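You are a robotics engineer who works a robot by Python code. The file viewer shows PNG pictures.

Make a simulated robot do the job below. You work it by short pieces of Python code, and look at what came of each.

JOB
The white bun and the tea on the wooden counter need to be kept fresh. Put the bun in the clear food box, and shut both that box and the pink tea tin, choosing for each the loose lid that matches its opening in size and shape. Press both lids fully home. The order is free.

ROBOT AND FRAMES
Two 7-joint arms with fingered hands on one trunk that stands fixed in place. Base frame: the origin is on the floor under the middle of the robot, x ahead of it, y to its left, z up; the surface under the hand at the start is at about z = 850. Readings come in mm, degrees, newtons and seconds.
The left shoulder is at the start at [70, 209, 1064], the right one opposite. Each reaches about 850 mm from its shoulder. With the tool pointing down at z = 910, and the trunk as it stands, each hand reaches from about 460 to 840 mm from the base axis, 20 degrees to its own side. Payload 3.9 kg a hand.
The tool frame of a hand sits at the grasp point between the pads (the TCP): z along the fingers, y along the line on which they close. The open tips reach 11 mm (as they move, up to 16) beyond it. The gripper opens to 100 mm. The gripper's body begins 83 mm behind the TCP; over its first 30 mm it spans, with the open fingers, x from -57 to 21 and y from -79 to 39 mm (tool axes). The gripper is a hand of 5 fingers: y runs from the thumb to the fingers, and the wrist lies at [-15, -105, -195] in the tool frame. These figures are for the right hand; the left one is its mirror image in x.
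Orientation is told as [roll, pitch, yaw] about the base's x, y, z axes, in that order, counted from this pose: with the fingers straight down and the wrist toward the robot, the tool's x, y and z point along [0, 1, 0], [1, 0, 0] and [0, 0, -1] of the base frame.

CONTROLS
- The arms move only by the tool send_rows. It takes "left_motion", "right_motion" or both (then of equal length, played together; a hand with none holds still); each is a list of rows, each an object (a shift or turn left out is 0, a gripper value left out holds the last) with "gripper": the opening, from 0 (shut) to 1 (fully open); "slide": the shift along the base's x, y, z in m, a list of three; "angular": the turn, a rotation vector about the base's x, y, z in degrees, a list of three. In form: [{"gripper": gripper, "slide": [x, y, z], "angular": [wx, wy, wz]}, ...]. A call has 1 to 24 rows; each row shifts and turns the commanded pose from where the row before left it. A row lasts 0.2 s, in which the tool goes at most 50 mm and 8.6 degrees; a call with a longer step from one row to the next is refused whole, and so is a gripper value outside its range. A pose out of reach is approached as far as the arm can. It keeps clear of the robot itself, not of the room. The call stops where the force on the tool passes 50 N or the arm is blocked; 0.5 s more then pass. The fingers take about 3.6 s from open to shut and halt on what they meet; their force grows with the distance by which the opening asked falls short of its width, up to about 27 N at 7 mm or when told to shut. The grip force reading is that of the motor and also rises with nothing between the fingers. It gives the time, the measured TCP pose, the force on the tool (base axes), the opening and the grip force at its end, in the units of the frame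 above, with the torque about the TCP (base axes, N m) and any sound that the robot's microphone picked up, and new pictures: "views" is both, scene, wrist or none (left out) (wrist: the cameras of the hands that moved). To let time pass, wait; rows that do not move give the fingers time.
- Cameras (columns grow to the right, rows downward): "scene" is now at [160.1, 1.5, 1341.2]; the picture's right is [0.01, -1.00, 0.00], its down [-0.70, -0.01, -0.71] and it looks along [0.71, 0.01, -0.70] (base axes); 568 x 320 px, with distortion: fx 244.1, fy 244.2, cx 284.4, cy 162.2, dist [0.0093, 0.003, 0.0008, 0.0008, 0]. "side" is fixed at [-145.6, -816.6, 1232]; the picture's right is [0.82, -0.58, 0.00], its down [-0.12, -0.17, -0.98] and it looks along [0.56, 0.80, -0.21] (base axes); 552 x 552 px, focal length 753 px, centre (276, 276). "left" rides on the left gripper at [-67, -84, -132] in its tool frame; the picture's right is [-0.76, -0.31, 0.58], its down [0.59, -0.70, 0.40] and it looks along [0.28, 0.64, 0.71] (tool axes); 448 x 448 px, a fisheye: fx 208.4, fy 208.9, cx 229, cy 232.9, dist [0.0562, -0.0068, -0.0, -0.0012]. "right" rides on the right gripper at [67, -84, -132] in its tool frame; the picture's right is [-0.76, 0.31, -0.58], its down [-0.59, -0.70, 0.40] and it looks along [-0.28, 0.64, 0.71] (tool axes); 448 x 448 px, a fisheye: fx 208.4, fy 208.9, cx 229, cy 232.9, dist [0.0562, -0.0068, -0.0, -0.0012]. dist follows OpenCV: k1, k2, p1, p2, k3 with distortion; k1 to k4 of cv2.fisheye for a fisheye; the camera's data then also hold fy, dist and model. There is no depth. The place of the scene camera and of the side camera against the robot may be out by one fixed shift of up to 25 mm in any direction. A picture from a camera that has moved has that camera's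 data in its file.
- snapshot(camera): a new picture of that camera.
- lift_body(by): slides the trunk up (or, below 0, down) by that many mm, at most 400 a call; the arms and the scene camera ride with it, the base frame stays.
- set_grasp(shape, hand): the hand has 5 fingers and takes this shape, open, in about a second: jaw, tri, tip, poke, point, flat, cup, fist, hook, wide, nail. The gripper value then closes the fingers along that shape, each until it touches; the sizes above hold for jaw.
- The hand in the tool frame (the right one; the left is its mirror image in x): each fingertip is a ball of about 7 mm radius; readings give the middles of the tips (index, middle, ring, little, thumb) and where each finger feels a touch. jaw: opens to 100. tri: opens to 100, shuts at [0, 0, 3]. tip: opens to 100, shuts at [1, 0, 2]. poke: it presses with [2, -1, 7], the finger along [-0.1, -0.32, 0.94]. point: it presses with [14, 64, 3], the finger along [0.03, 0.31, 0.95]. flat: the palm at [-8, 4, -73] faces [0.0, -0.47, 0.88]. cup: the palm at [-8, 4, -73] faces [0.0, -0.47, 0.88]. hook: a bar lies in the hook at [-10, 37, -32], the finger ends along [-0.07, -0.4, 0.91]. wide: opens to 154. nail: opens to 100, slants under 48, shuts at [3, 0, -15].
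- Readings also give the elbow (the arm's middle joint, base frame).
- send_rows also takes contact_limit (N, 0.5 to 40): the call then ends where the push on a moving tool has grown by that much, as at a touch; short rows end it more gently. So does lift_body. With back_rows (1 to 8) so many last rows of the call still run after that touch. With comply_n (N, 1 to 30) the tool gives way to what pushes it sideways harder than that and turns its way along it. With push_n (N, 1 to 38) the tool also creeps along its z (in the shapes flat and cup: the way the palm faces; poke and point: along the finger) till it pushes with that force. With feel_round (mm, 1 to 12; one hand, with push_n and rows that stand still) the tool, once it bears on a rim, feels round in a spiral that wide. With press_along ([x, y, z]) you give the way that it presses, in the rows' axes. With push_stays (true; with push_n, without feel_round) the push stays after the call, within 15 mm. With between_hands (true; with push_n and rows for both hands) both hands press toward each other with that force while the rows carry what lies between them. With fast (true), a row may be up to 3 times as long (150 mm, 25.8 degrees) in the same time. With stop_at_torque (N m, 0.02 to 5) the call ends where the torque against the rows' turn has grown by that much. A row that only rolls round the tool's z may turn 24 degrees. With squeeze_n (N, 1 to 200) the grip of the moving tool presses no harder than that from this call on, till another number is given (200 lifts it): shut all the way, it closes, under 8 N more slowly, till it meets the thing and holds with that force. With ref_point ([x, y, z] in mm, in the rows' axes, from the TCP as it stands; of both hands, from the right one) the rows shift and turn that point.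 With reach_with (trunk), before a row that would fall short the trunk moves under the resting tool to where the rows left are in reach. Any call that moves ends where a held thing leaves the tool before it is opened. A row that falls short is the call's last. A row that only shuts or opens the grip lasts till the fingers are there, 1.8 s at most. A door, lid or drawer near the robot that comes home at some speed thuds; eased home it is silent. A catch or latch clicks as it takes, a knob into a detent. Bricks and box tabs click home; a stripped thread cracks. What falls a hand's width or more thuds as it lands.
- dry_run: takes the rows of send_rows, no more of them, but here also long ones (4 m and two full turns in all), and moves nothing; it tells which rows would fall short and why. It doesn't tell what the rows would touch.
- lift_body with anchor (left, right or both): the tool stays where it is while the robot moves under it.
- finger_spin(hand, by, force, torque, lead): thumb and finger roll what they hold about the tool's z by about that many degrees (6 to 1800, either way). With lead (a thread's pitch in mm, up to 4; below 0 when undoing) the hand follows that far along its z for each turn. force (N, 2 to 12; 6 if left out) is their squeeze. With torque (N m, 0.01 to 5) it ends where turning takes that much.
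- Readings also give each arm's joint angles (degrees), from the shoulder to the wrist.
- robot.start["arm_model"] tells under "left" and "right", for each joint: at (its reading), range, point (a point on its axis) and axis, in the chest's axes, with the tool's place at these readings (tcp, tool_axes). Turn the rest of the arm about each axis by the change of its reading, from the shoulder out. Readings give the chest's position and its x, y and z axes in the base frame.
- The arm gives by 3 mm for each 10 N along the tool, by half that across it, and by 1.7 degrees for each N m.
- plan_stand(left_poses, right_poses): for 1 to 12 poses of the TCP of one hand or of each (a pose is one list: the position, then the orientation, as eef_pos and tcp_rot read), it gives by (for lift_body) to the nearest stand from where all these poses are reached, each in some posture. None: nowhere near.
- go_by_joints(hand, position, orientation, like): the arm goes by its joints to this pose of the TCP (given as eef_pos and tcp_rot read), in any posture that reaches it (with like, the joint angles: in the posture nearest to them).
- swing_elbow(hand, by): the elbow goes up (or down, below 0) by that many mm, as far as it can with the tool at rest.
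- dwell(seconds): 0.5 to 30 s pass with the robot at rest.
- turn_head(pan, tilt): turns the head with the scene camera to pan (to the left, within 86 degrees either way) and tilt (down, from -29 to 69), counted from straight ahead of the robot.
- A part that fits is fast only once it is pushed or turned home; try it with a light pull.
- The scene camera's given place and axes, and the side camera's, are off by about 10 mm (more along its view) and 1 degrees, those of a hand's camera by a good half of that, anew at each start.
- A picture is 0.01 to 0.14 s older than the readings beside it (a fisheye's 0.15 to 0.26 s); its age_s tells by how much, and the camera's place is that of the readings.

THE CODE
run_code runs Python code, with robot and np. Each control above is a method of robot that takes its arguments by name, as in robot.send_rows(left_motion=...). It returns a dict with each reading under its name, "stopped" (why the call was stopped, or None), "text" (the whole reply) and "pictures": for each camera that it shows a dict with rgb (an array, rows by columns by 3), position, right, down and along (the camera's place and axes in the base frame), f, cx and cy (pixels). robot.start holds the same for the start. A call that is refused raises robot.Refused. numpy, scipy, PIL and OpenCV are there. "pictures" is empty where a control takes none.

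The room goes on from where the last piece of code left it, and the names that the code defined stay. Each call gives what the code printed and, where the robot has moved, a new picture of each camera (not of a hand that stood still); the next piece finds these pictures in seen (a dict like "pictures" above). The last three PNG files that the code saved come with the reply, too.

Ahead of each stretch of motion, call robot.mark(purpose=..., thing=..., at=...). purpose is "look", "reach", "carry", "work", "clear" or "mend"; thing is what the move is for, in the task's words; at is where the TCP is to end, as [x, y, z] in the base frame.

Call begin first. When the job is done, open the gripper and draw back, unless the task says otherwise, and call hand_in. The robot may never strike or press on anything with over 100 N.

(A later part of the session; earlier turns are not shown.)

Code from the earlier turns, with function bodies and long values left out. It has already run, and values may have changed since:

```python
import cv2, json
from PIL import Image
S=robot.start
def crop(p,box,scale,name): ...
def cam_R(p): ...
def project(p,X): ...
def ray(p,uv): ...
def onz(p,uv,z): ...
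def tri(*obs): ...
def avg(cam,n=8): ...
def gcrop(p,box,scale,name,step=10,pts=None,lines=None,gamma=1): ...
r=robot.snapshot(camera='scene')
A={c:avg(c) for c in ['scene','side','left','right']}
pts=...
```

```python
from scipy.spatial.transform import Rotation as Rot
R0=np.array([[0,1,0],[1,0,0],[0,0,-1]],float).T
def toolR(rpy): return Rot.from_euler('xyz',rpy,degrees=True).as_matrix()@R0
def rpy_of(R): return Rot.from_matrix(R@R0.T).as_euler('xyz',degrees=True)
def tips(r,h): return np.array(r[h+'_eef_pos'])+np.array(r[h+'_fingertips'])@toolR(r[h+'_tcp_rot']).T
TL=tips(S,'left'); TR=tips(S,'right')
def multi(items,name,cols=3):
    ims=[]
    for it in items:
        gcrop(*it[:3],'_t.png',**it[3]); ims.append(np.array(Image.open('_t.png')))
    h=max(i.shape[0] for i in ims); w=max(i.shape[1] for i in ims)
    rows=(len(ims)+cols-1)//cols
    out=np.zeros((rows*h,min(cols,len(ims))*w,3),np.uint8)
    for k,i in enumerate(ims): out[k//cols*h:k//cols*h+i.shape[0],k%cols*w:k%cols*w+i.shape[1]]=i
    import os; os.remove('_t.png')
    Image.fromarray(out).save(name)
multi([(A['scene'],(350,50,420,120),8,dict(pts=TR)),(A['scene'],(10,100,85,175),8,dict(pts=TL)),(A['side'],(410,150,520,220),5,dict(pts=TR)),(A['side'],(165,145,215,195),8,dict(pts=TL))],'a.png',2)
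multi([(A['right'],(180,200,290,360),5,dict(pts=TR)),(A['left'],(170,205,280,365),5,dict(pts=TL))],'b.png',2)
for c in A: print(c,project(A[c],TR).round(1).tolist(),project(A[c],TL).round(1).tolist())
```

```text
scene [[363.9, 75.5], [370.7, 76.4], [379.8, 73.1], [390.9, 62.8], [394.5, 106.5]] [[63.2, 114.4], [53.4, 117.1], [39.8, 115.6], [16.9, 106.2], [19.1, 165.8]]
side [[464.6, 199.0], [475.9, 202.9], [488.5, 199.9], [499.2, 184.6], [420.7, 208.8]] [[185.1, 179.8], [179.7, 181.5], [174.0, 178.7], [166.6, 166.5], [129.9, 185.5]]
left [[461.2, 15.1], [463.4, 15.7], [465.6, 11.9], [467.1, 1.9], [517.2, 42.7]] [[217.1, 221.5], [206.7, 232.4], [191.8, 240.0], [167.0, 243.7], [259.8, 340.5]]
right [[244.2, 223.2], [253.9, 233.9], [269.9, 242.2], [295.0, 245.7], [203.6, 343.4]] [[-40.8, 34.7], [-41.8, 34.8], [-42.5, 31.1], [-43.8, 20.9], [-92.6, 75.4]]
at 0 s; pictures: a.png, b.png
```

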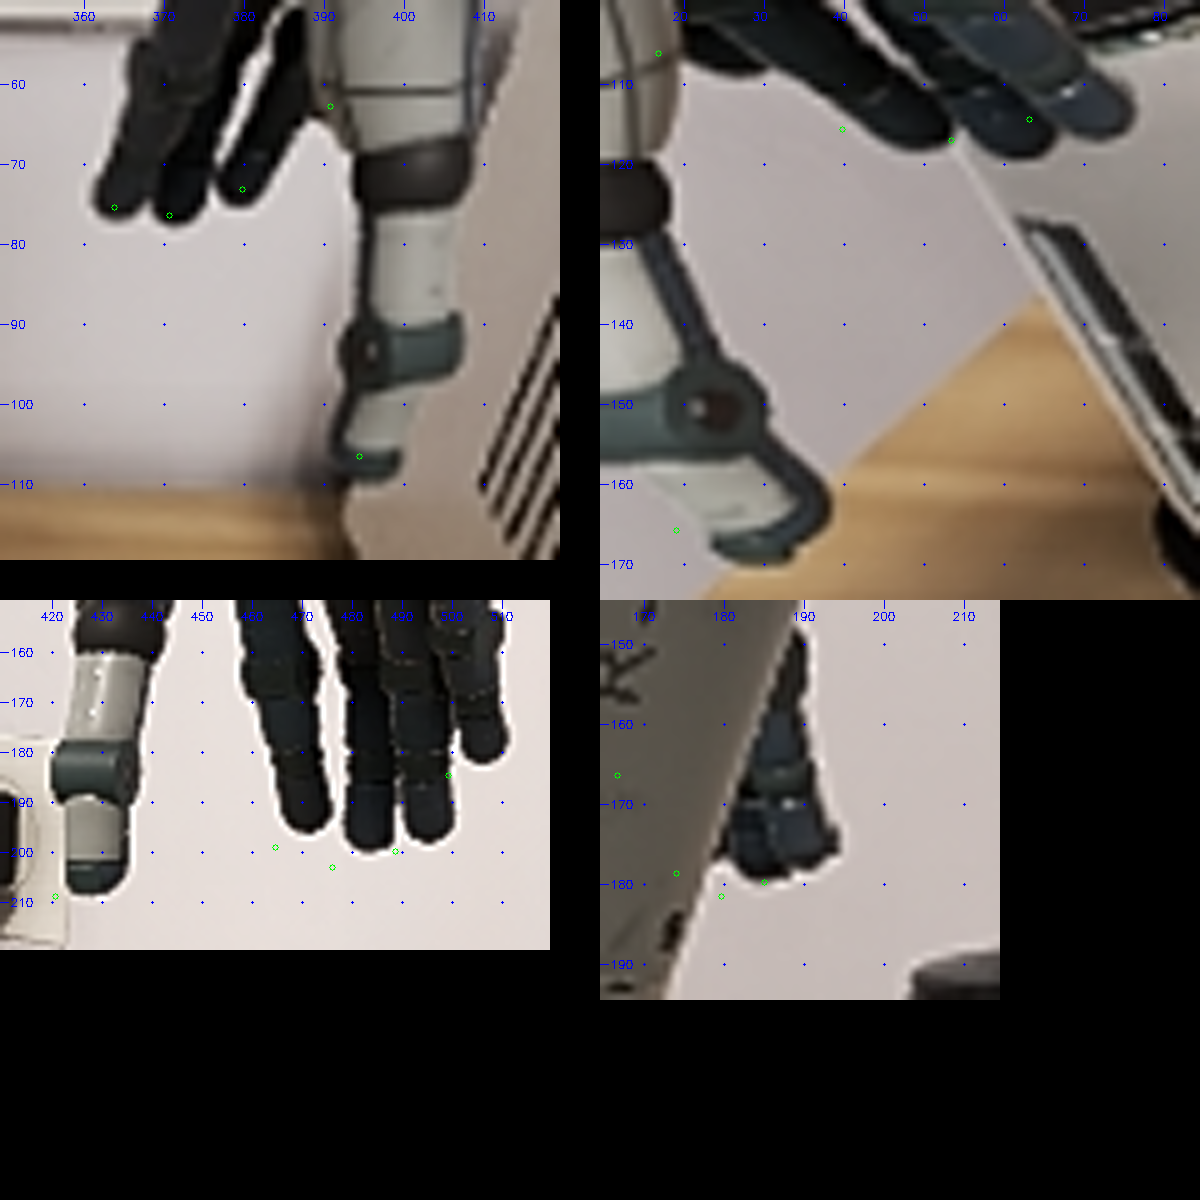

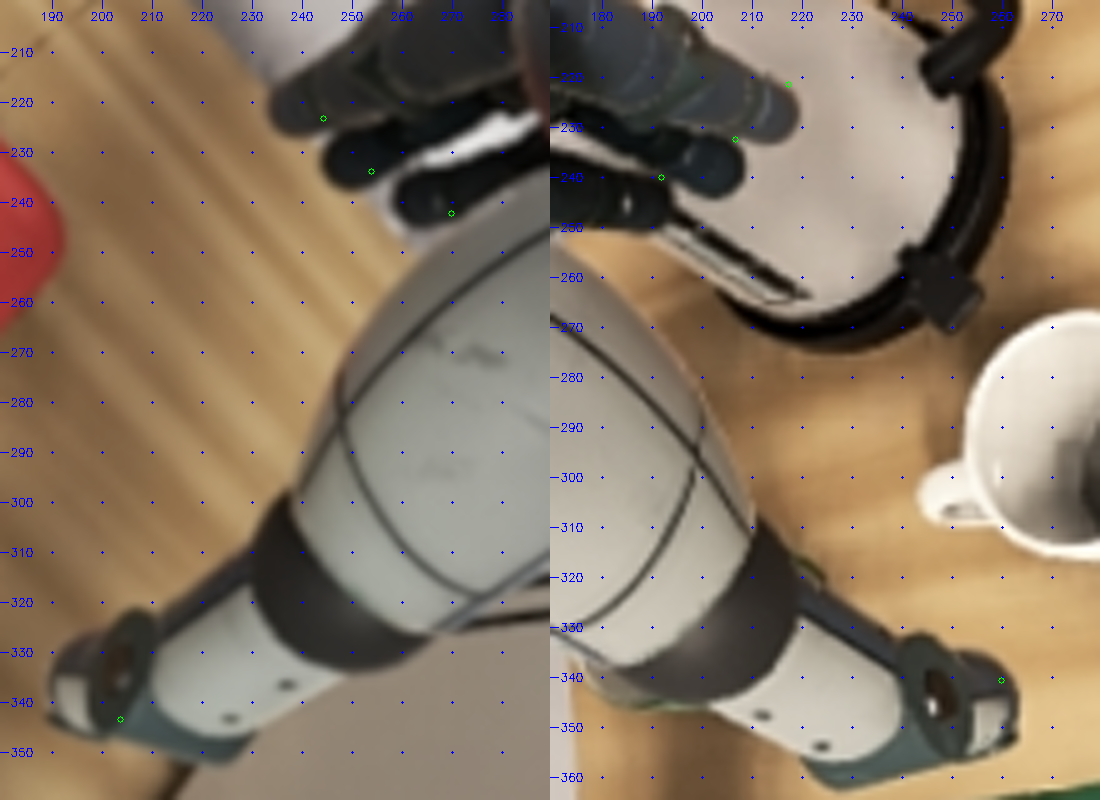

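```python
from scipy.optimize import least_squares
for c in A: A[c]['cam']=c
CAMS=['scene','side','left','right']
CORR={c:np.zeros(6) for c in CAMS}
def fix(p,corr=None):
    v=(corr or CORR)[p['cam']]; R=cam_R(p); u,_,vt=np.linalg.svd(R); R=u@vt
    q=dict(p); q['position']=p['position']+R.T@v[:3]
    R2=Rot.from_rotvec(v[3:],degrees=True).as_matrix()@R
    q['right'],q['down'],q['along']=R2; return q
known=[]
def addk(p,X,uvs,s):
    for i,uv in uvs.items(): known.append((p,X[i],np.array(uv,float),s*(2 if i==4 else 1)))
addk(A['scene'],TR,{0:(364.2,74),1:(371.6,74.5),2:(379.6,72.3),4:(395.7,105.3)},0.8)
addk(A['scene'],TL,{0:(72.2,113),1:(62.3,115.4),2:(49,114.3),4:(31,163.5)},1.0)
addk(A['side'],TR,{0:(470.7,191.3),1:(483.3,194.8),2:(495.3,193.2),3:(506.3,177.3),4:(428.8,202.3)},1.0)
addk(A['side'],TL,{0:(190.2,175),1:(184.6,176.3)},1.2)
addk(A['right'],TR,{0:(239,221),1:(250,232),2:(264,239.5),4:(198.5,337.5)},1.2)
addk(A['left'],TL,{0:(213.3,227.3),1:(202.7,238),2:(188,244.8),4:(254,345.5)},1.2)
LM={}
def addl(n,s,P,**v): LM.setdefault(n,[]).extend([(P[c],np.array(uv,float),s) for c,uv in v.items()])
for k,s in [('pink',.6),('tinop',.6),('leaf',.5),('label',.5),('red',1.2),('bun',1.2),('seamb',1),('box',1.5)]: addl(k,s,A,**pts[k])
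addl('plug',.8,A,scene=(197.3,50.5),left=(231.8,92.3),right=(157,50.3),side=(404.5,197))
addl('corner',.8,A,right=(77.5,51),side=(286,260.5))
addl('sock1',.7,A,scene=(348.5,21.3),right=(307,147.5))
addl('sock2',.7,A,scene=(343.7,52.7),right=(280,169.5))
addl('mw',1,A,scene=(430.5,196),right=(203,382))
addl('seamf',1,A,scene=(322,276.3),side=(255,416))
addl('mug',1.2,A,scene=(105,192.5),left=(274.5,291.5),side=(176,271))
def BA():
    names=list(LM); X0=np.array([tri(*[(fix(p),uv) for p,uv,s in LM[n]])[0] for n in names])
    def res(v):
        corr={c:v[6*i:6*i+6] for i,c in enumerate(CAMS)}; X=v[24:].reshape(-1,3); out=[]; cache={}
        def F(p):
            if id(p) not in cache: cache[id(p)]=fix(p,corr)
            return cache[id(p)]
        for c in CAMS:
            sp,sr=(12,0.8) if c in('scene','side') else (4,0.45)
            out+= [corr[c][:3]/sp,corr[c][3:]/sr]
        for p,x,uv,s in known: out.append((project(F(p),x)[0]-uv)/s)
        for n,x in zip(names,X):
            for p,uv,s in LM[n]: out.append((project(F(p),x)[0]-uv)/s)
        zs=np.array([X[names.index(n)][2] for n in('seamb','seamf','corner')]); out.append((zs-zs.mean())/1.0)
        return np.concatenate(out)
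    s=least_squares(res,np.concatenate([CORR[c] for c in CAMS]+[X0.ravel()]),loss='soft_l1')
    for i,c in enumerate(CAMS): CORR[c]=s.x[6*i:6*i+6]; print(c,CORR[c].round(2))
    for n,x in zip(names,s.x[24:].reshape(-1,3)): print(n,x.round(1),[(project(fix(p),x)[0]-uv).round(1).tolist() for p,uv,_ in LM[n]])
    print([(p['cam'],(project(fix(p),x)[0]-uv).round(1).tolist()) for p,x,uv,_ in known])
BA()
```

```text
scene [-1.35  4.69 -8.52  0.    0.37 -0.1 ]
side [-13.72   0.76  -4.7    0.45  -0.15  -0.39]
left [ 3.83 -5.04 -1.41 -0.05 -0.    0.07]
right [ 4.84  2.71 -5.54 -0.15  0.06 -0.25]
pink [610.7 196.  865.2] [[-0.1, -0.1], [0.1, -0.3], [-0.5, -0.3], [0.1, 0.4]]
tinop [860.   29.1 963.4] [[0.6, 0.3], [-0.5, 0.0], [0.5, 0.1], [-0.4, -0.0]]
leaf [826.6  28.7 878.3] [[-0.5, 0.0], [0.0, -0.1], [0.3, 0.2], [-0.1, -0.0]]
label [826.8  29.2 926.2] [[-0.1, 0.1], [0.1, 0.3], [0.1, 0.0], [0.1, -0.2]]
red [698.6 -78.7 876.2] [[-0.1, -0.2], [0.8, 0.1], [-0.5, 0.2]]
bun [ 486.  -172.   871.1] [[-0.4, -0.8], [-0.4, 0.5], [0.2, 0.2]]
seamb [926.8 -86.5 848.8] [[-0.0, 0.6], [0.4, 0.2], [0.4, -0.9]]
box [437.4 226.9 907.3] [[-0.1, -0.2], [0.1, 0.3], [0.3, 0.0]]
plug [ 951.5  294.3 1050.9] [[0.5, -0.1], [-0.4, -0.3], [-0.4, -0.2], [0.1, 0.3]]
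corner [961.4 720.  848.7] [[-0.9, -0.3], [0.4, -0.1]]
sock1 [ 940.5 -167.1 1135.9] [[-0.0, -0.0], [-0.0, 0.0]]
sock2 [ 953.4 -169.7 1044.8] [[-0.3, -0.5], [-0.1, 0.4]]
mw [ 525.8 -345.9  861.5] [[0.2, -0.0], [-0.1, -0.1]]
seamf [336.6 -64.9 848.9] [[0.1, -0.4], [-0.2, 0.2]]
mug [464.9 382.4 943.8] [[0.8, -0.9], [-0.2, 0.4], [-0.5, 0.1]]
[('scene', [0.5, 0.3]), ('scene', [-0.1, 0.8]), ('scene', [0.9, -0.3]), ('scene', [-0.9, -0.8]), ('scene', [-0.7, 0.3]), ('scene', [-0.2, 0.5]), ('scene', [0.0, 0.2]), ('scene', [-0.2, -0.9]), ('side', [0.8, 0.3]), ('side', [-0.4, 0.6]), ('side', [0.2, -0.9]), ('side', [-0.1, -0.3]), ('side', [-0.1, -0.7]), ('side', [0.2, -0.7]), ('side', [0.4, -0.3]), ('right', [0.1, 0.2]), ('right', [-1.3, -0.3]), ('right', [0.5, 0.2]), ('right', [-0.3, -0.9]), ('left', [-0.1, -0.4]), ('left', [0.4, -0.5]), ('left', [0.4, 0.2]), ('left', [-0.4, 0.7])]
at 0 s; pictures: none, as the robot has not moved
```

```python
def rr(cx,cy,z,yaw,a,b,r,n=8):
    # a: full size along x, b: full size along y
    P=[]
    for k,(sx,sy) in enumerate([(1,1),(-1,1),(-1,-1),(1,-1)]):
        for t in np.linspace(0,np.pi/2,n)+k*np.pi/2:
            P.append([sx*(a/2-r)+r*np.cos(t),sy*(b/2-r)+r*np.sin(t),0])
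    P.append(P[0]); P=np.array(P)@Rot.from_euler('z',yaw,degrees=True).as_matrix().T
    return P+[cx,cy,z]
def ortho(p,c,z,hx,hy,s=3,lines=(),step=10):
    q=fix(p); xs=c[0]+hx-np.arange(int(2*hx*s))/s; ys=c[1]+hy-np.arange(int(2*hy*s))/s
    X,Y=np.meshgrid(xs,ys,indexing='ij'); uv=project(q,np.stack([X.ravel(),Y.ravel(),np.full(X.size,z)],1)).astype(np.float32)
    im=cv2.remap(p['rgb'],uv[:,0].reshape(X.shape),uv[:,1].reshape(X.shape),cv2.INTER_CUBIC)
    T=lambda x,y:((c[1]+hy-y)*s,(c[0]+hx-x)*s)
    for x in range(int((c[0]-hx)//step+1)*step,int(c[0]+hx),step):
        if x%(2*step)==0: cv2.putText(im,str(x),(0,int(T(x,0)[1])+4),0,0.35,(0,0,255),1)
        for y in range(int((c[1]-hy)//step+1)*step,int(c[1]+hy),step):
            a,b=T(x,y); cv2.circle(im,(int(round(a)),int(round(b))),1,(0,0,255),-1)
    for y in range(int((c[1]-hy)//step+1)*step,int(c[1]+hy),step):
        if y%(2*step)==0: cv2.putText(im,str(y),(int(T(0,y)[0])-10,10),0,0.35,(0,0,255),1)
    cols=[(0,255,0),(0,255,255),(255,255,0),(255,0,255)]
    for i,L in enumerate(lines):
        L=np.array(L); o=q['position']; L=o+(L-o)*((z-o[2])/(L[:,2]-o[2]))[:,None]
        cv2.polylines(im,[(np.array([T(*a[:2]) for a in L])*16).round().astype(np.int32)],False,cols[i%4],1,cv2.LINE_AA,4)
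    return im
def tile(ims,name,cols=2):
    h=max(i.shape[0] for i in ims); w=max(i.shape[1] for i in ims); rows=(len(ims)+cols-1)//cols
    out=np.zeros((rows*h,min(cols,len(ims))*w,3),np.uint8)
    for k,i in enumerate(ims): out[k//cols*h:k//cols*h+i.shape[0],k%cols*w:k%cols*w+i.shape[1]]=i
    Image.fromarray(out).save(name)
tile([ortho(A[c],(437,227),907,70,100) for c in['scene','left','side']]+[ortho(A[c],(698,-79),875,70,100) for c in['scene','right','side']],'a.png',2)
tile([ortho(A[c],(611,196),865,50,50,4) for c in CAMS]+[ortho(A[c],(860,29),963.4,50,50,4) for c in CAMS],'b.png',4)
tile([ortho(A[c],(486,-172),871,70,70,3) for c in ['scene','right','side']],'c.png',3)
```

```text
at 0 s; pictures: a.png, b.png, c.png
```

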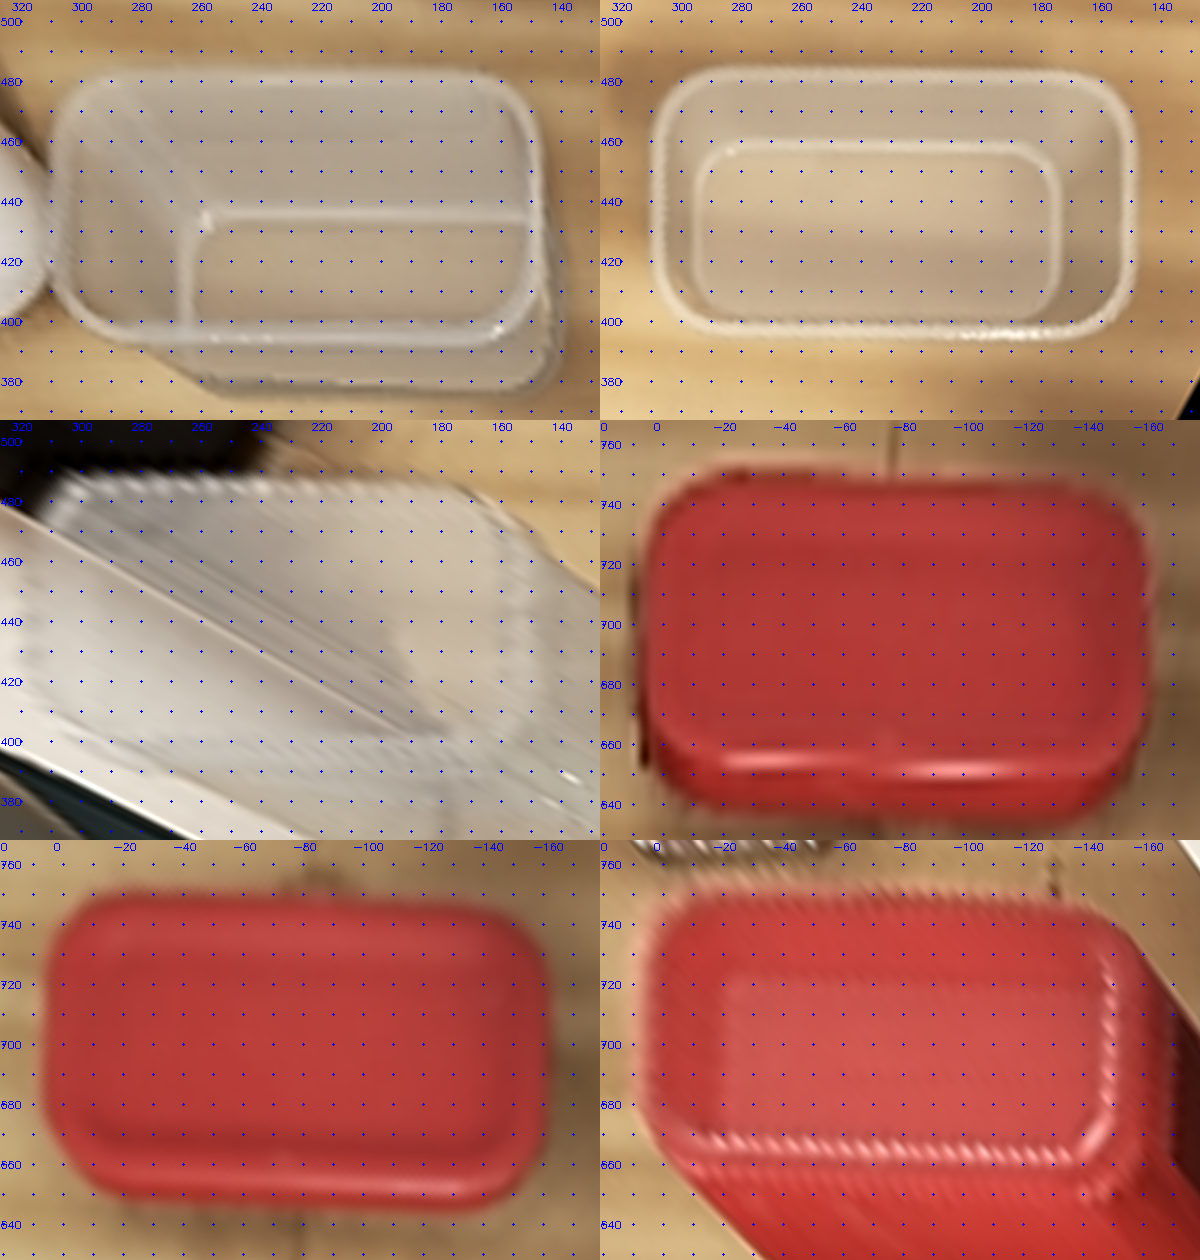

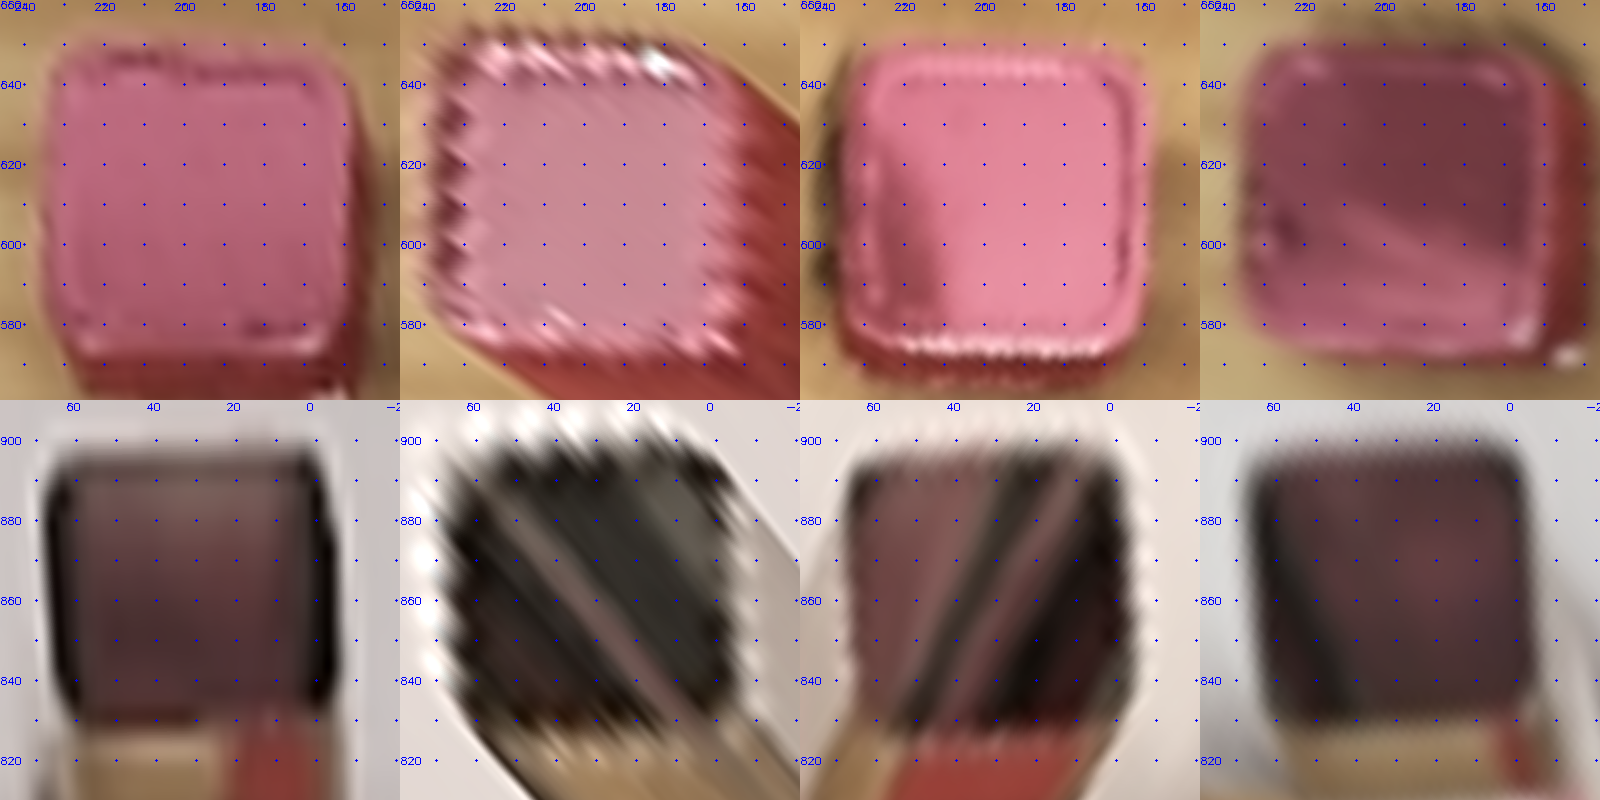

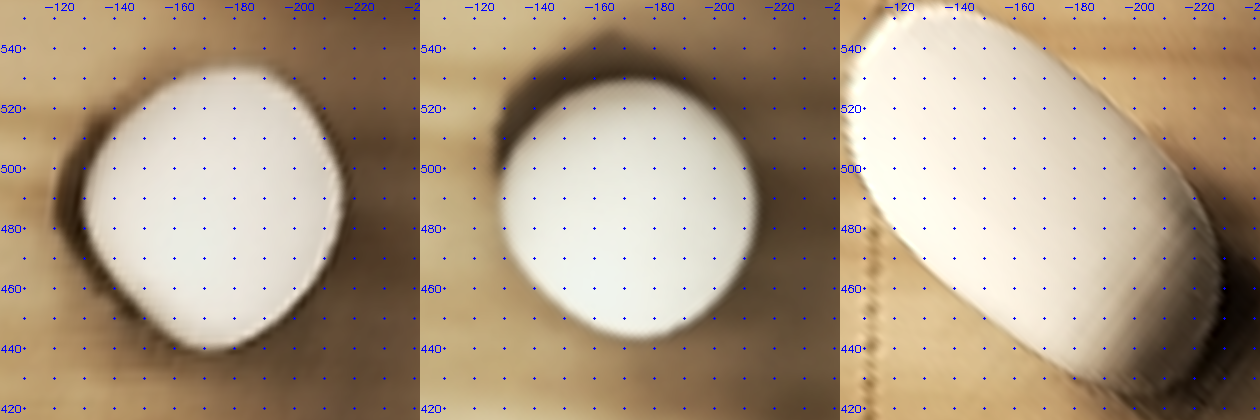

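```python
def contour(p,box,fn,seed,sc=8):
    x0,y0,x1,y1=box
    c=cv2.resize(np.ascontiguousarray(p['rgb'][y0:y1,x0:x1]),None,fx=sc,fy=sc,interpolation=cv2.INTER_LINEAR).astype(float)
    m=fn(c).astype(np.uint8); n,l=cv2.connectedComponents(m)
    m=(l==l[int((seed[1]-y0)*sc),int((seed[0]-x0)*sc)]).astype(np.uint8)
    k=max(cv2.findContours(m,cv2.RETR_EXTERNAL,cv2.CHAIN_APPROX_NONE)[0],key=len)[:,0,:]
    return (k+.5)/sc-.5+[x0,y0]
print(A['right']['rgb'][346,90:100],A['right']['rgb'][346,138:148])
kr=contour(A['right'],(85,310,155,380),lambda c:c[...,2]>135,(119,346))
W=np.array([onz(fix(A['right']),uv,870) for uv in kr[::6]])
for a in range(0,180,15):
    d=np.array([np.cos(np.radians(a)),np.sin(np.radians(a))]); t=W[:,:2]@d; print(a,round(t.max()-t.min(),1))
print((W.max(0)+W.min(0))/2)
multi([(A['right'],(80,305,160,385),7,dict()),(A['scene'],(335,180,395,235),10,dict()),(A['side'],(358,365,442,435),7,dict(gamma=1.5))],'a.png',2)
Ls=[rr(439.3,228.7,906,-.3,91,162,24),rr(439.3,228.7,850,-.3,74,145,17)]
multi([(fix(A['left']),(310,220,440,325),5,dict(lines=Ls,step=0)),(fix(A['scene']),(130,185,230,250),6,dict(lines=Ls,step=0)),(fix(A['side']),(155,285,260,365),6,dict(lines=Ls,step=0)),(fix(A['side']),(155,285,260,365),6,dict(step=0,gamma=2))],'b.png',2)
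```

```text
[[179 151 107]
 [176 148 105]
 [175 147 105]
 [173 147 106]
 [175 154 118]
 [200 187 161]
 [233 228 210]
 [241 241 228]
 [240 242 231]
 [240 243 234]] [[208 203 186]
 [202 197 177]
 [195 188 168]
 [186 177 156]
 [162 151 130]
 [117 103  82]
 [ 89  72  51]
 [ 88  70  48]
 [ 90  70  48]
 [ 90  70  48]]
0 83.7
15 83.4
30 82.8
45 82.1
60 83.2
75 84.1
90 84.7
105 84.1
120 82.7
135 81.1
150 81.5
165 83.6
[ 485.10538001 -170.58195435  870.        ]
at 0 s; pictures: a.png, b.png
```

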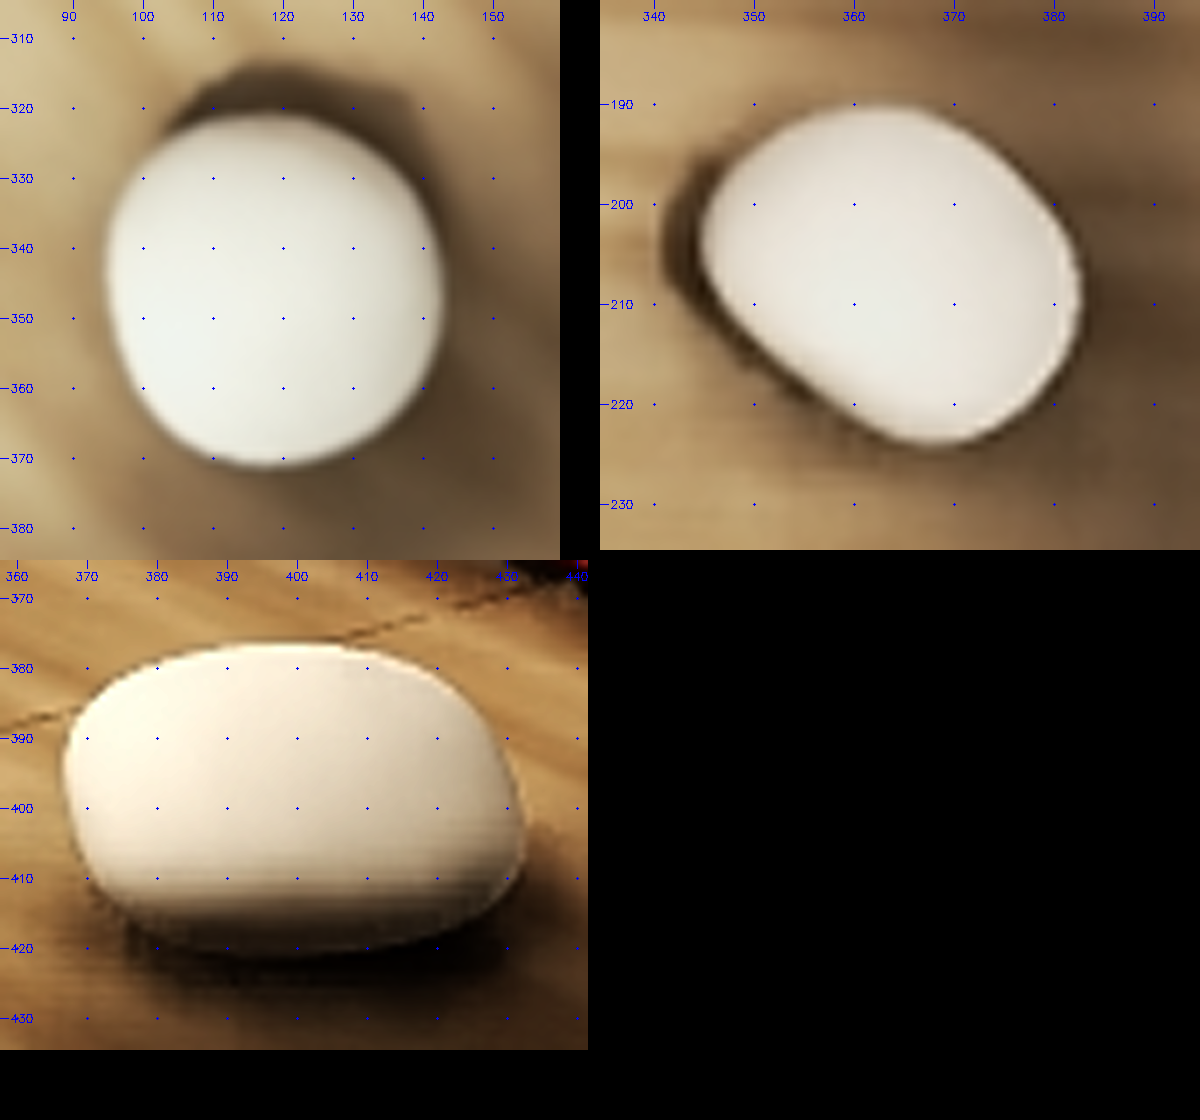

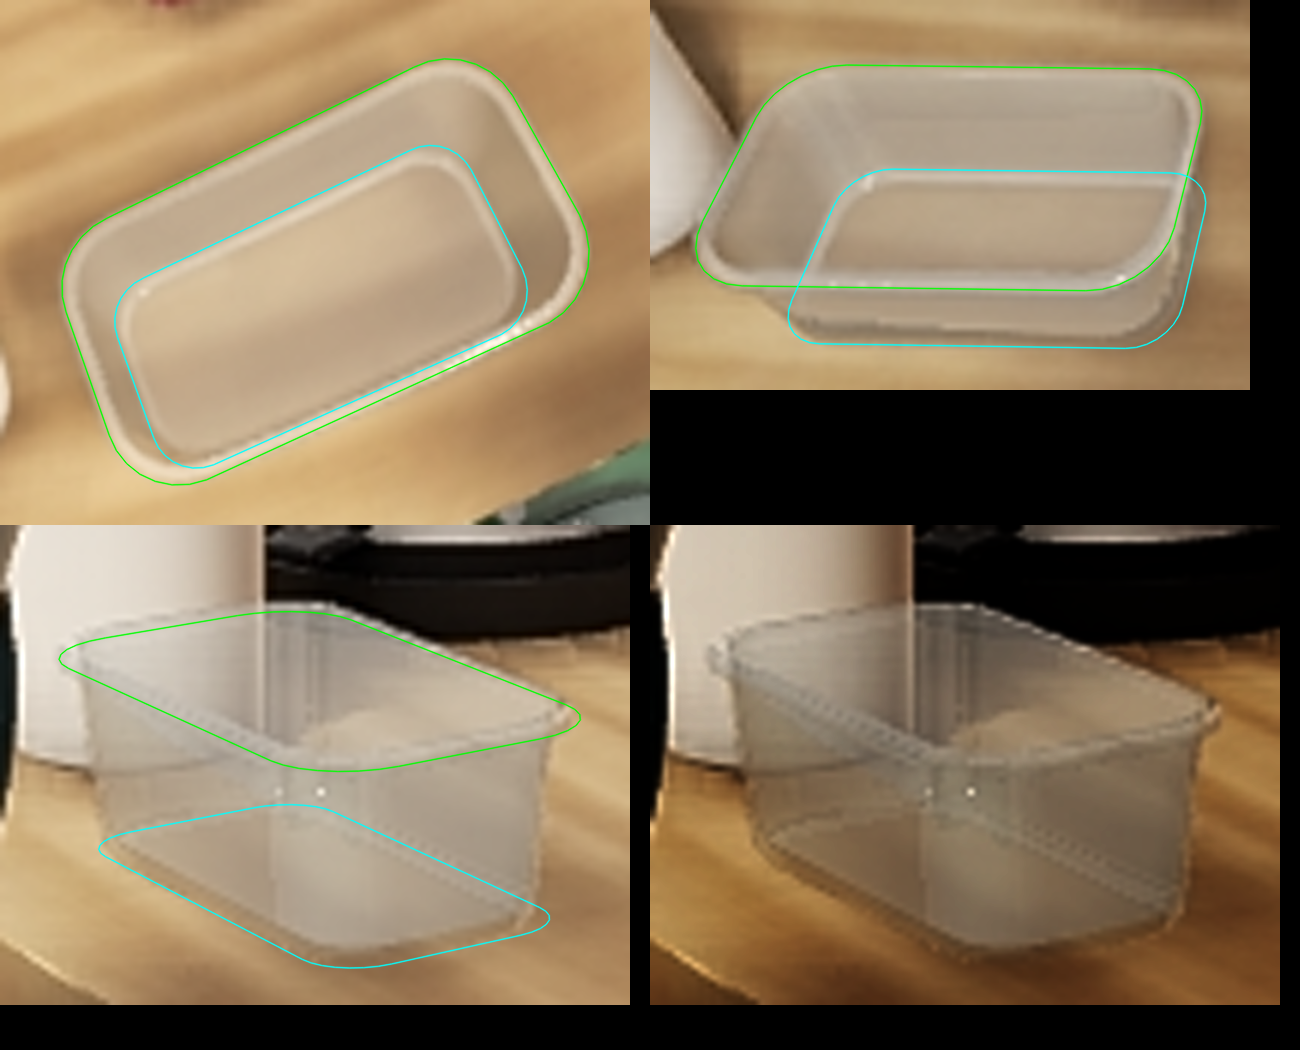

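```python
AM=S['arm_model']
def fk(h,q,chest=None,allp=False):
    m=AM[h]; R=np.eye(3); t=np.zeros(3); P=[]
    for i in range(7):
        a=np.array(m['axis'][i]); a=a/np.linalg.norm(a); p=np.array(m['point'][i]); P.append(R@p+t)
        Ri=Rot.from_rotvec(a*np.radians(q[i]-m['at'][i])).as_matrix()
        t=t+R@(p-Ri@p); R=R@Ri
    c=np.array([0,0,1063.5]) if chest is None else np.array(chest)
    pos=R@np.array(m['tcp'])+t+c; Rt=R@np.array(m['tool_axes']).T
    return (pos,Rt,np.array(P)+c) if allp else (pos,Rt)
for h in['left','right']:
    q=np.array(AM[h]['at'])
    for e in [2,10,20,30,45,60]:
        q[3]=e; _,_,P=fk(h,q,allp=True); print(h,e,np.linalg.norm(P[5]-P[1]).round(1),end='; ')
    print()
def ps(h,pos,R):
    r=robot.plan_stand(**{h+'_poses':[list(map(float,pos))+list(map(float,rpy_of(R)))]}); return r['text']
Ry=lambda a:Rot.from_euler('y',a,degrees=True).as_matrix()
Rx=lambda a:Rot.from_euler('x',a,degrees=True).as_matrix()
Rz=lambda a:Rot.from_euler('z',a,degrees=True).as_matrix()
print(ps('left',(862,29,960),toolR([0,0,3])))
for t in [30,45,60,70]:
    print(t,ps('left',(862,29,960),Rz(3)@Ry(-t)@toolR([0,0,-90])))
for x in [800,780,760,740]:
    print(x,ps('left',(x,29,960),toolR([0,0,0])))
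print(ps('right',(439,229,880),toolR([0,0,90])))
print(ps('right',(439,229,905),toolR([0,0,0])))
print(ps('left',(439,229,905),toolR([0,0,0])))
print(ps('left',(698,-79,866),toolR([0,0,-1.5])))
print(ps('right',(698,-79,866),toolR([0,0,-1.5])))
```

```text
left 2 626.0; left 10 627.9; left 20 625.9; left 30 619.2; left 45 600.5; left 60 571.5; 
right 2 625.9; right 10 627.8; right 20 625.9; right 30 619.2; right 45 600.4; right 60 571.5; 
by: None
30 by: None
45 by: None
60 by: None
70 by: None
800 by: None
780 by: None
760 by: None
740 by: 100.0
by: 0.0
by: 0.0
by: 0.0
by: 0.0
by: 0.0
at 0 s; pictures: scene, side
```

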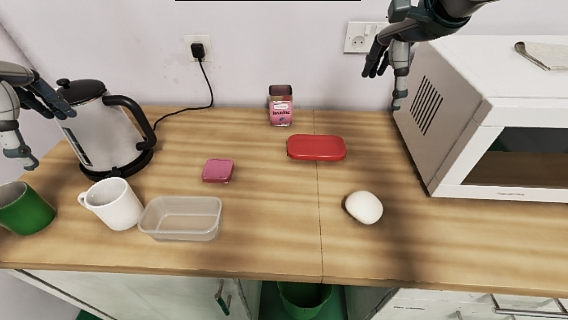

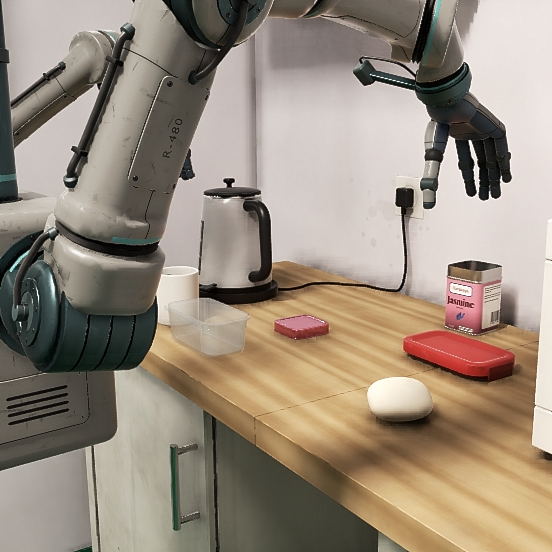

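```python
from scipy.spatial.transform import Slerp
from scipy.interpolate import PchipInterpolator
ST=dict(S)
def upd(r):
    for k,v in r.items():
        if k!='pictures': ST[k]=v
    return r
def pose(h): return np.array(ST[h+'_eef_pos'],float),toolR(ST[h+'_tcp_rot'])
def row(dp=(0,0,0),dr=(0,0,0),g=None):
    d={'slide':[float(x)/1000 for x in dp],'angular':[float(x) for x in dr]}
    if g is not None: d['gripper']=float(g)
    return d
def rv(Ra,Rb): return Rot.from_matrix(Rb@Ra.T).as_rotvec(degrees=True)
def long_rows(h,wps):
    p,R=pose(h); out=[]
    for p2,R2 in wps:
        out.append(row(np.array(p2)-p,rv(R,R2))); p,R=np.array(p2,float),R2
    return out
def dry(h,wps):
    return robot.dry_run(**{h+'_motion':long_rows(h,wps)})['text']
def path(h,wps,vmax=40,wmax=7,n=None,start=None,ramp=.25):
    p,R=start or pose(h); P=np.array([p]+[w[0] for w in wps],float); Rs=[R]+[w[1] for w in wps]
    d=[max(np.linalg.norm(P[i+1]-P[i])/vmax,np.linalg.norm(rv(Rs[i],Rs[i+1]))/wmax,1e-3) for i in range(len(wps))]
    u=np.r_[0,np.cumsum(d)]; f=PchipInterpolator(u,P) if len(P)>2 else (lambda t:P[0]+np.outer(t/u[-1],P[1]-P[0])); sl=Slerp(u,Rot.from_matrix(Rs))
    N=n or max(2,int(np.ceil(u[-1]/(1-ramp))))
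    while True:
        t=(np.arange(N)+.5)/N; v=np.minimum(1,np.minimum(t,1-t)/ramp); s=np.clip(np.r_[0,np.cumsum(v)]/v.sum()*u[-1],0,u[-1])
        Q=f(s); RR=sl(s).as_matrix()
        rows=[row(Q[i+1]-Q[i],rv(RR[i],RR[i+1])) for i in range(N)]
        if max(np.linalg.norm(r['slide']) for r in rows)<.0495 and max(np.linalg.norm(r['angular']) for r in rows)<8.5: return rows
        N+=1
def show(r,h):
    print('t',r['time'],'stopped',r['stopped'])
    for l in r['text'].split('\n'):
        if not l.startswith(('time','chest axes','head pan','trunk', 'left_' if h=='right' else 'right_' if h=='left' else '#')): print('  ',l)
def send(h,rows,**k):
    r=upd(robot.send_rows(**{h+'_motion':rows},**k)); show(r,h); return r
def pics(cs=CAMS,n=4):
    P={}
    for c in cs: P[c]=avg(c,n); P[c]['cam']=c
    P['st']=dict(ST); return P
print(dry('right',[((485,-171,940),toolR([0,0,45])),((485,-171,870),toolR([0,0,45])),((480,-120,950),toolR([0,0,50])),((439,229,950),toolR([0,0,90])),((439,229,872),toolR([0,0,90])),((439,229,950),toolR([0,0,90])),((698,-78,930),toolR([0,0,0])),((698,-78,866),toolR([0,0,0])),((690,-70,940),toolR([0,0,0])),((439,229,940),toolR([0,0,0])),((439,229,900),toolR([0,0,0])),((439,295,925),toolR([0,0,0])),((611,196,940),toolR([0,0,0])),((611,196,860),toolR([0,0,0]))]))
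HS=np.array([[0,0,-1],[0,1,0],[1,0,0]],float).T  # left handshake: x down, y left, z ahead
for yaw in [3,-5,-10,-15,-20]:
    for d in [10,20,30]:
        print(yaw,d,[ps('left',(x,29,915),Rz(yaw)@Ry(d)@HS) for x in (845,855)],end=' | ')
    print()
for t in [50,60,70,80]:
    print(t,[ps('right',(x,29,905),Rz(3)@Ry(-t)@toolR([0,0,90])) for x in (845,855)],[ps('left',(x,29,905),Rz(3)@Ry(-t)@toolR([0,0,-90])) for x in (845,855)])
```

```text
right hand would fall short: row 12 (row 12: joint 2 at its end (1 is at the shoulder); short by 12.0 mm and 0.0 degrees; another posture of the arm reaches the last pose; with reach_with the robot looks for a place from which the rows are in reach)
right fingertips at the last pose, as now bent (base frame): [[666.0, 203.0, 859.0], [668.0, 186.0, 855.0], [668.0, 169.0, 859.0], [664.0, 154.0, 880.0], [553.0, 196.0, 856.0]]
3 10 ['by: None', 'by: None'] | 3 20 ['by: None', 'by: None'] | 3 30 ['by: None', 'by: None'] | 
-5 10 ['by: None', 'by: None'] | -5 20 ['by: None', 'by: None'] | -5 30 ['by: None', 'by: None'] | 
-10 10 ['by: None', 'by: None'] | -10 20 ['by: None', 'by: None'] | -10 30 ['by: None', 'by: None'] | 
-15 10 ['by: None', 'by: None'] | -15 20 ['by: None', 'by: None'] | -15 30 ['by: None', 'by: None'] | 
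-20 10 ['by: -100.0', 'by: None'] | -20 20 ['by: None', 'by: None'] | -20 30 ['by: None', 'by: None'] | 
50 ['by: None', 'by: None'] ['by: None', 'by: None']
60 ['by: None', 'by: None'] ['by: None', 'by: None']
70 ['by: None', 'by: None'] ['by: None', 'by: None']
80 ['by: None', 'by: None'] ['by: -100.0', 'by: None']
at 0 s; pictures: scene, side
```

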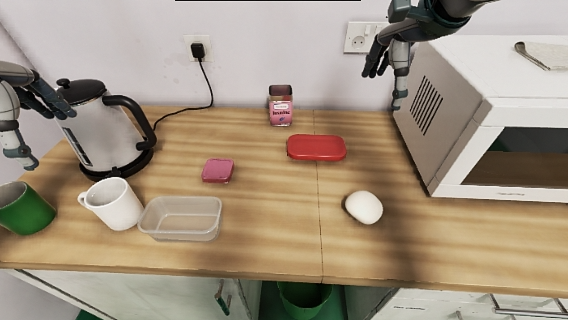

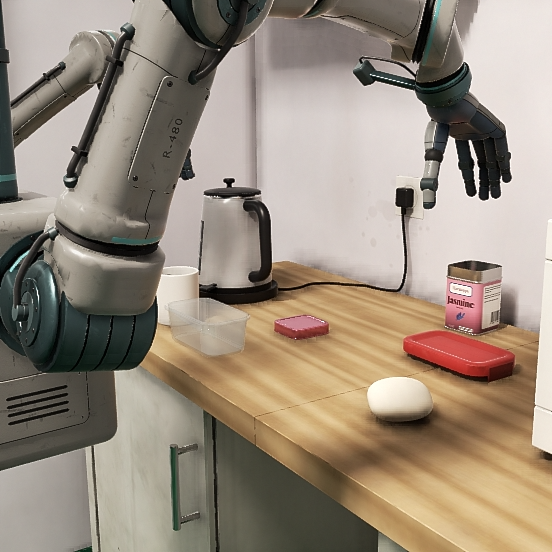

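```python
def wd(h,pos,R,zc=1063.5):
    w=np.array(pos)+R@np.array([15 if h=='left' else -15,-105,-195]); s=np.array([70,209 if h=='left' else -209,zc]); return w.round(0),np.linalg.norm(w-s).round(0)
def d1(h,wps): return dry(h,wps).split('\n')[0]
for t in [60,70,80]:
  for yaw in [3,-7]:
    R=Rz(yaw)@Ry(-t)@toolR([0,0,90])
    print('R',t,yaw,wd('right',(850,29,915),R),d1('right',[((600,0,1000),toolR([0,0,90])),((750,29,930),R),((850,29,915),R)]))
for yaw in [-10,-15,-20,-25]:
  for d in [10,20]:
    R=Rz(yaw)@Ry(d)@HS
    print('L',yaw,d,wd('left',(850,29,915),R),d1('left',[((600,200,1080),Ry(-45)@toolR([0,0,0])),((750,60,950),R),((850,29,915),R)]))
for t in [60,70,80]:
    R=Rz(3)@Ry(-t)@toolR([0,0,-90])
    print('L2',t,wd('left',(850,29,915),R),d1('left',[((600,150,1080),toolR([0,0,-90])),((750,29,930),R),((850,29,915),R)]))
```

```text
R 60 3 (array([ 694.,  -84., 1025.]), np.float64(638.0)) right hand would fall short: row 3 (row 3: the arm is stretched; short by 11.0 mm and 0.0 degrees; no clear posture reaches the last pose from here; with reach_with the robot looks for a place from which the rows are in reach)
R 60 -7 (array([ 677.,  -56., 1025.]), np.float64(627.0)) every row is in reach
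R 70 3 (array([678., -85., 996.]), np.float64(624.0)) every row is in reach
R 70 -7 (array([660., -54., 996.]), np.float64(614.0)) every row is in reach
R 80 3 (array([666., -86., 964.]), np.float64(617.0)) every row is in reach
R 80 -7 (array([649., -52., 964.]), np.float64(608.0)) every row is in reach
L -10 10 (array([640., -41., 934.]), np.float64(636.0)) left hand would fall short: row 2, 3 (row 2: joint 5, 7 at its end (1 is at the shoulder); short by 65.0 mm and 25.0 degrees; the last pose is in reach with the trunk moved by -50.0 mm; with reach_with the robot looks for a place from which the rows are in reach)
L -10 20 (array([646., -42., 968.]), np.float64(636.0)) left hand would fall short: row 2, 3 (row 2: joint 5, 7 at its end (1 is at the shoulder); short by 30.0 mm and 11.0 degrees; the last pose is in reach with the trunk moved by -100.0 mm; with reach_with the robot looks for a place from which the rows are in reach)
L -15 10 (array([635., -22., 934.]), np.float64(624.0)) left hand would fall short: row 2, 3 (row 2: joint 5, 7 at its end (1 is at the shoulder); short by 59.0 mm and 22.0 degrees; another posture of the arm reaches the last pose; with reach_with the robot looks for a place from which the rows are in reach)
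L -15 20 (array([641., -24., 968.]), np.float64(624.0)) left hand would fall short: row 2, 3 (row 2: joint 5, 7 at its end (1 is at the shoulder); short by 17.0 mm and 6.0 degrees; another posture of the arm reaches the last pose; with reach_with the robot looks for a place from which the rows are in reach)
L -20 10 (array([631.,  -3., 934.]), np.float64(614.0)) left hand would fall short: row 2, 3 (row 2: joint 5, 7 at its end (1 is at the shoulder); short by 53.0 mm and 19.0 degrees; another posture of the arm reaches the last pose; with reach_with the robot looks for a place from which the rows are in reach)
L -20 20 (array([637.,  -5., 968.]), np.float64(614.0)) left hand would fall short: row 2, 3 (row 2: joint 5, 7 at its end (1 is at the shoulder); short by 6.0 mm and 2.0 degrees; another posture of the arm reaches the last pose; with reach_with the robot looks for a place from which the rows are in reach)
L -25 10 (array([629.,  16., 934.]), np.float64(606.0)) left hand would fall short: row 2, 3 (row 2: joint 5, 7 at its end (1 is at the shoulder); short by 45.0 mm and 16.0 degrees; another posture of the arm reaches the last pose; with reach_with the robot looks for a place from which the rows are in reach)
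L -25 20 (array([635.,  13., 968.]), np.float64(605.0)) every row is in reach
L2 60 (array([ 683.,  125., 1025.]), np.float64(620.0)) every row is in reach
L2 70 (array([667., 125., 996.]), np.float64(606.0)) every row is in reach
L2 80 (array([655., 124., 964.]), np.float64(600.0)) every row is in reach
at 0 s; pictures: scene, side
```

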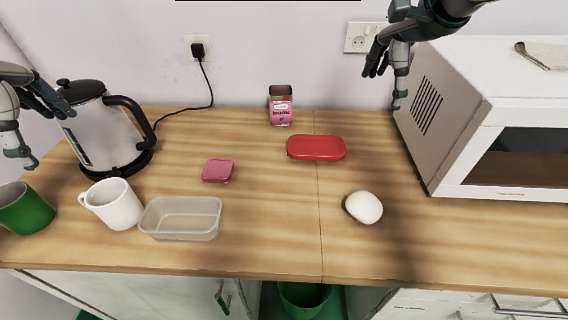

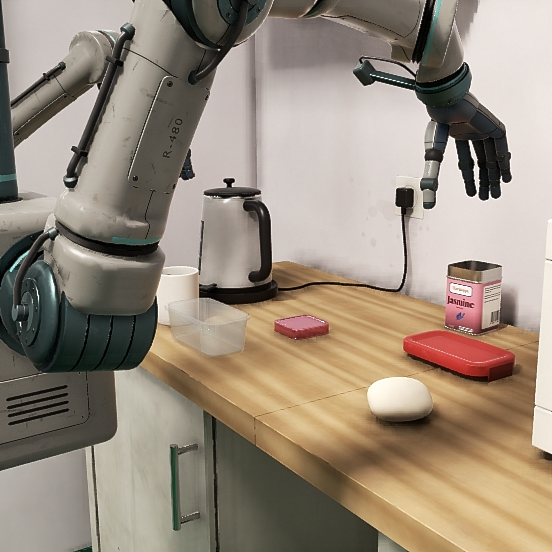

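```python
robot.mark(purpose='reach',thing='white bun',at=[485,-171,871])
r=upd(robot.set_grasp(shape='tri',hand='right')); show(r,'right')
rows=path('right',[((490,-171,1000),toolR([0,0,40])),((485.5,-171,935),toolR([0,0,45]))])
print(len(rows))
r=send('right',rows)
B=pics()
```

```text
t 0.9 stopped None
   right_eef_pos: [575.8, -166.0, 1123.0]
   right_tcp_rot: [0.0, -0.1, 11.1]
   right_contact_force: [-0.9, -0.7, -0.4]
   right_ft_torque: [0.03, 0.0, -0.01]
   right_grip_width: 99.9
   right_grip_force: 0.0
   right_shape: tri
   right_fingertips: [[8.6, 55.0, 0.2], [-8.7, 56.9, 4.9], [-24.6, -14.9, -35.3], [-35.1, -13.7, -41.7], [-0.4, -57.9, 3.0]]
   right_joint angles: [169.6, 17.0, 16.1, 92.0, -9.2, -53.5, 20.9]
   right_elbow: [149.9, -285.7, 1330.7]
   chest position: [-0.6, 0.4, 1063.5]
8
t 3.0 stopped None
   right_eef_pos: [486.7, -170.0, 932.5]
   right_tcp_rot: [0.1, 0.0, 45.3]
   right_contact_force: [0.0, -0.6, -0.2]
   right_ft_torque: [0.03, 0.04, 0.0]
   right_grip_width: 99.9
   right_grip_force: 0.1
   right_shape: tri
   right_fingertips: [[8.6, 55.0, 0.2], [-8.7, 56.9, 4.9], [-23.5, -15.7, -39.8], [-33.4, -15.2, -47.4], [-0.4, -57.9, 3.0]]
   right_joint angles: [149.9, 65.2, 35.1, 120.9, -54.7, -51.7, 10.3]
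   right_elbow: [159.9, -462.6, 1168.1]
   right joints allow a turn about the tool's z of: [160.0, -260.0]
   chest position: [-0.6, 0.5, 1063.5]
at 3 s; pictures: scene, right, side
```

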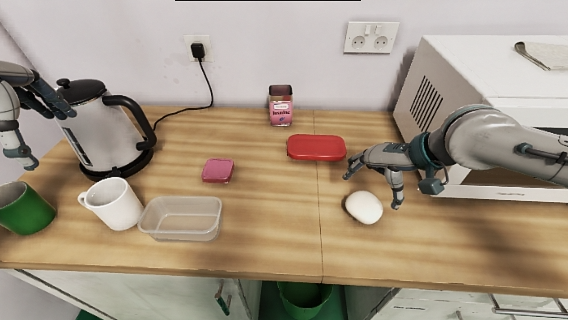

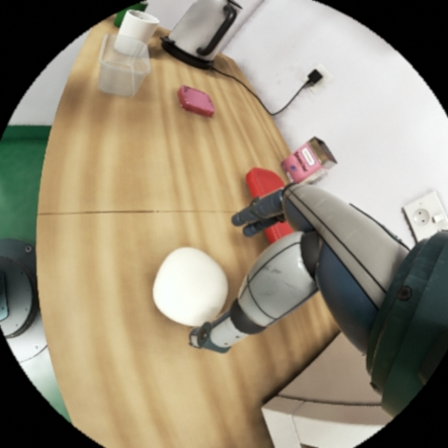

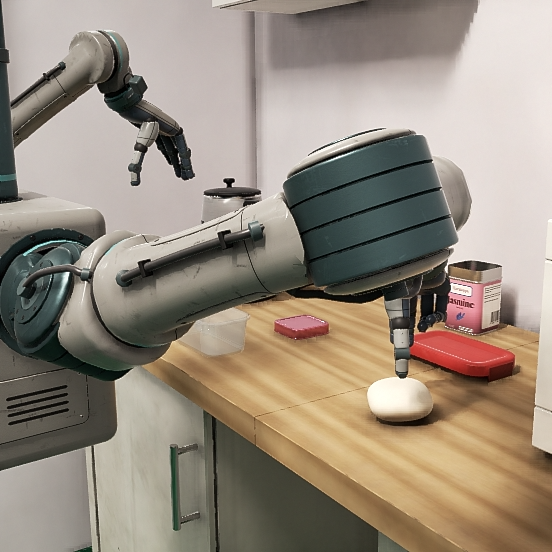

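```python
print(B['right']['position'], pose('right')[0]+pose('right')[1]@[67,-84,-132], A['right']['position'], np.array(S['right_eef_pos'])+toolR(S['right_tcp_rot'])@[67,-84,-132])
TR2=tips(ST,'right'); TL2=tips(ST,'left')
multi([(fix(B['scene']),(335,160,415,230),8,dict(pts=TR2)),(fix(B['side']),(120,140,210,200),7,dict(pts=TL2)),(fix(B['side']),(380,300,460,390),6,dict(pts=TR2)),(fix(B['right']),(145,200,275,355),4,dict(pts=TR2))],'a.png',2)
gcrop(fix(B['right']),(20,0,350,240),4,'b.png',20,pts=[[610.7,196,865.2],[860,29.1,963.4],[826.6,28.7,878.3],[826.8,29.2,926.2],[336.6,-64.9,848.9],[951.5,294.3,1050.9],[464.9,382.4,943.8]],lines=Ls)
```

```text
[ 381.1 -182.8 1063.9] [ 380.15510911 -182.74183292 1064.61673595] [ 481.1 -116.2 1251.9] [ 480.47244447 -116.4252367  1255.        ]
at 3 s; pictures: a.png, b.png
```

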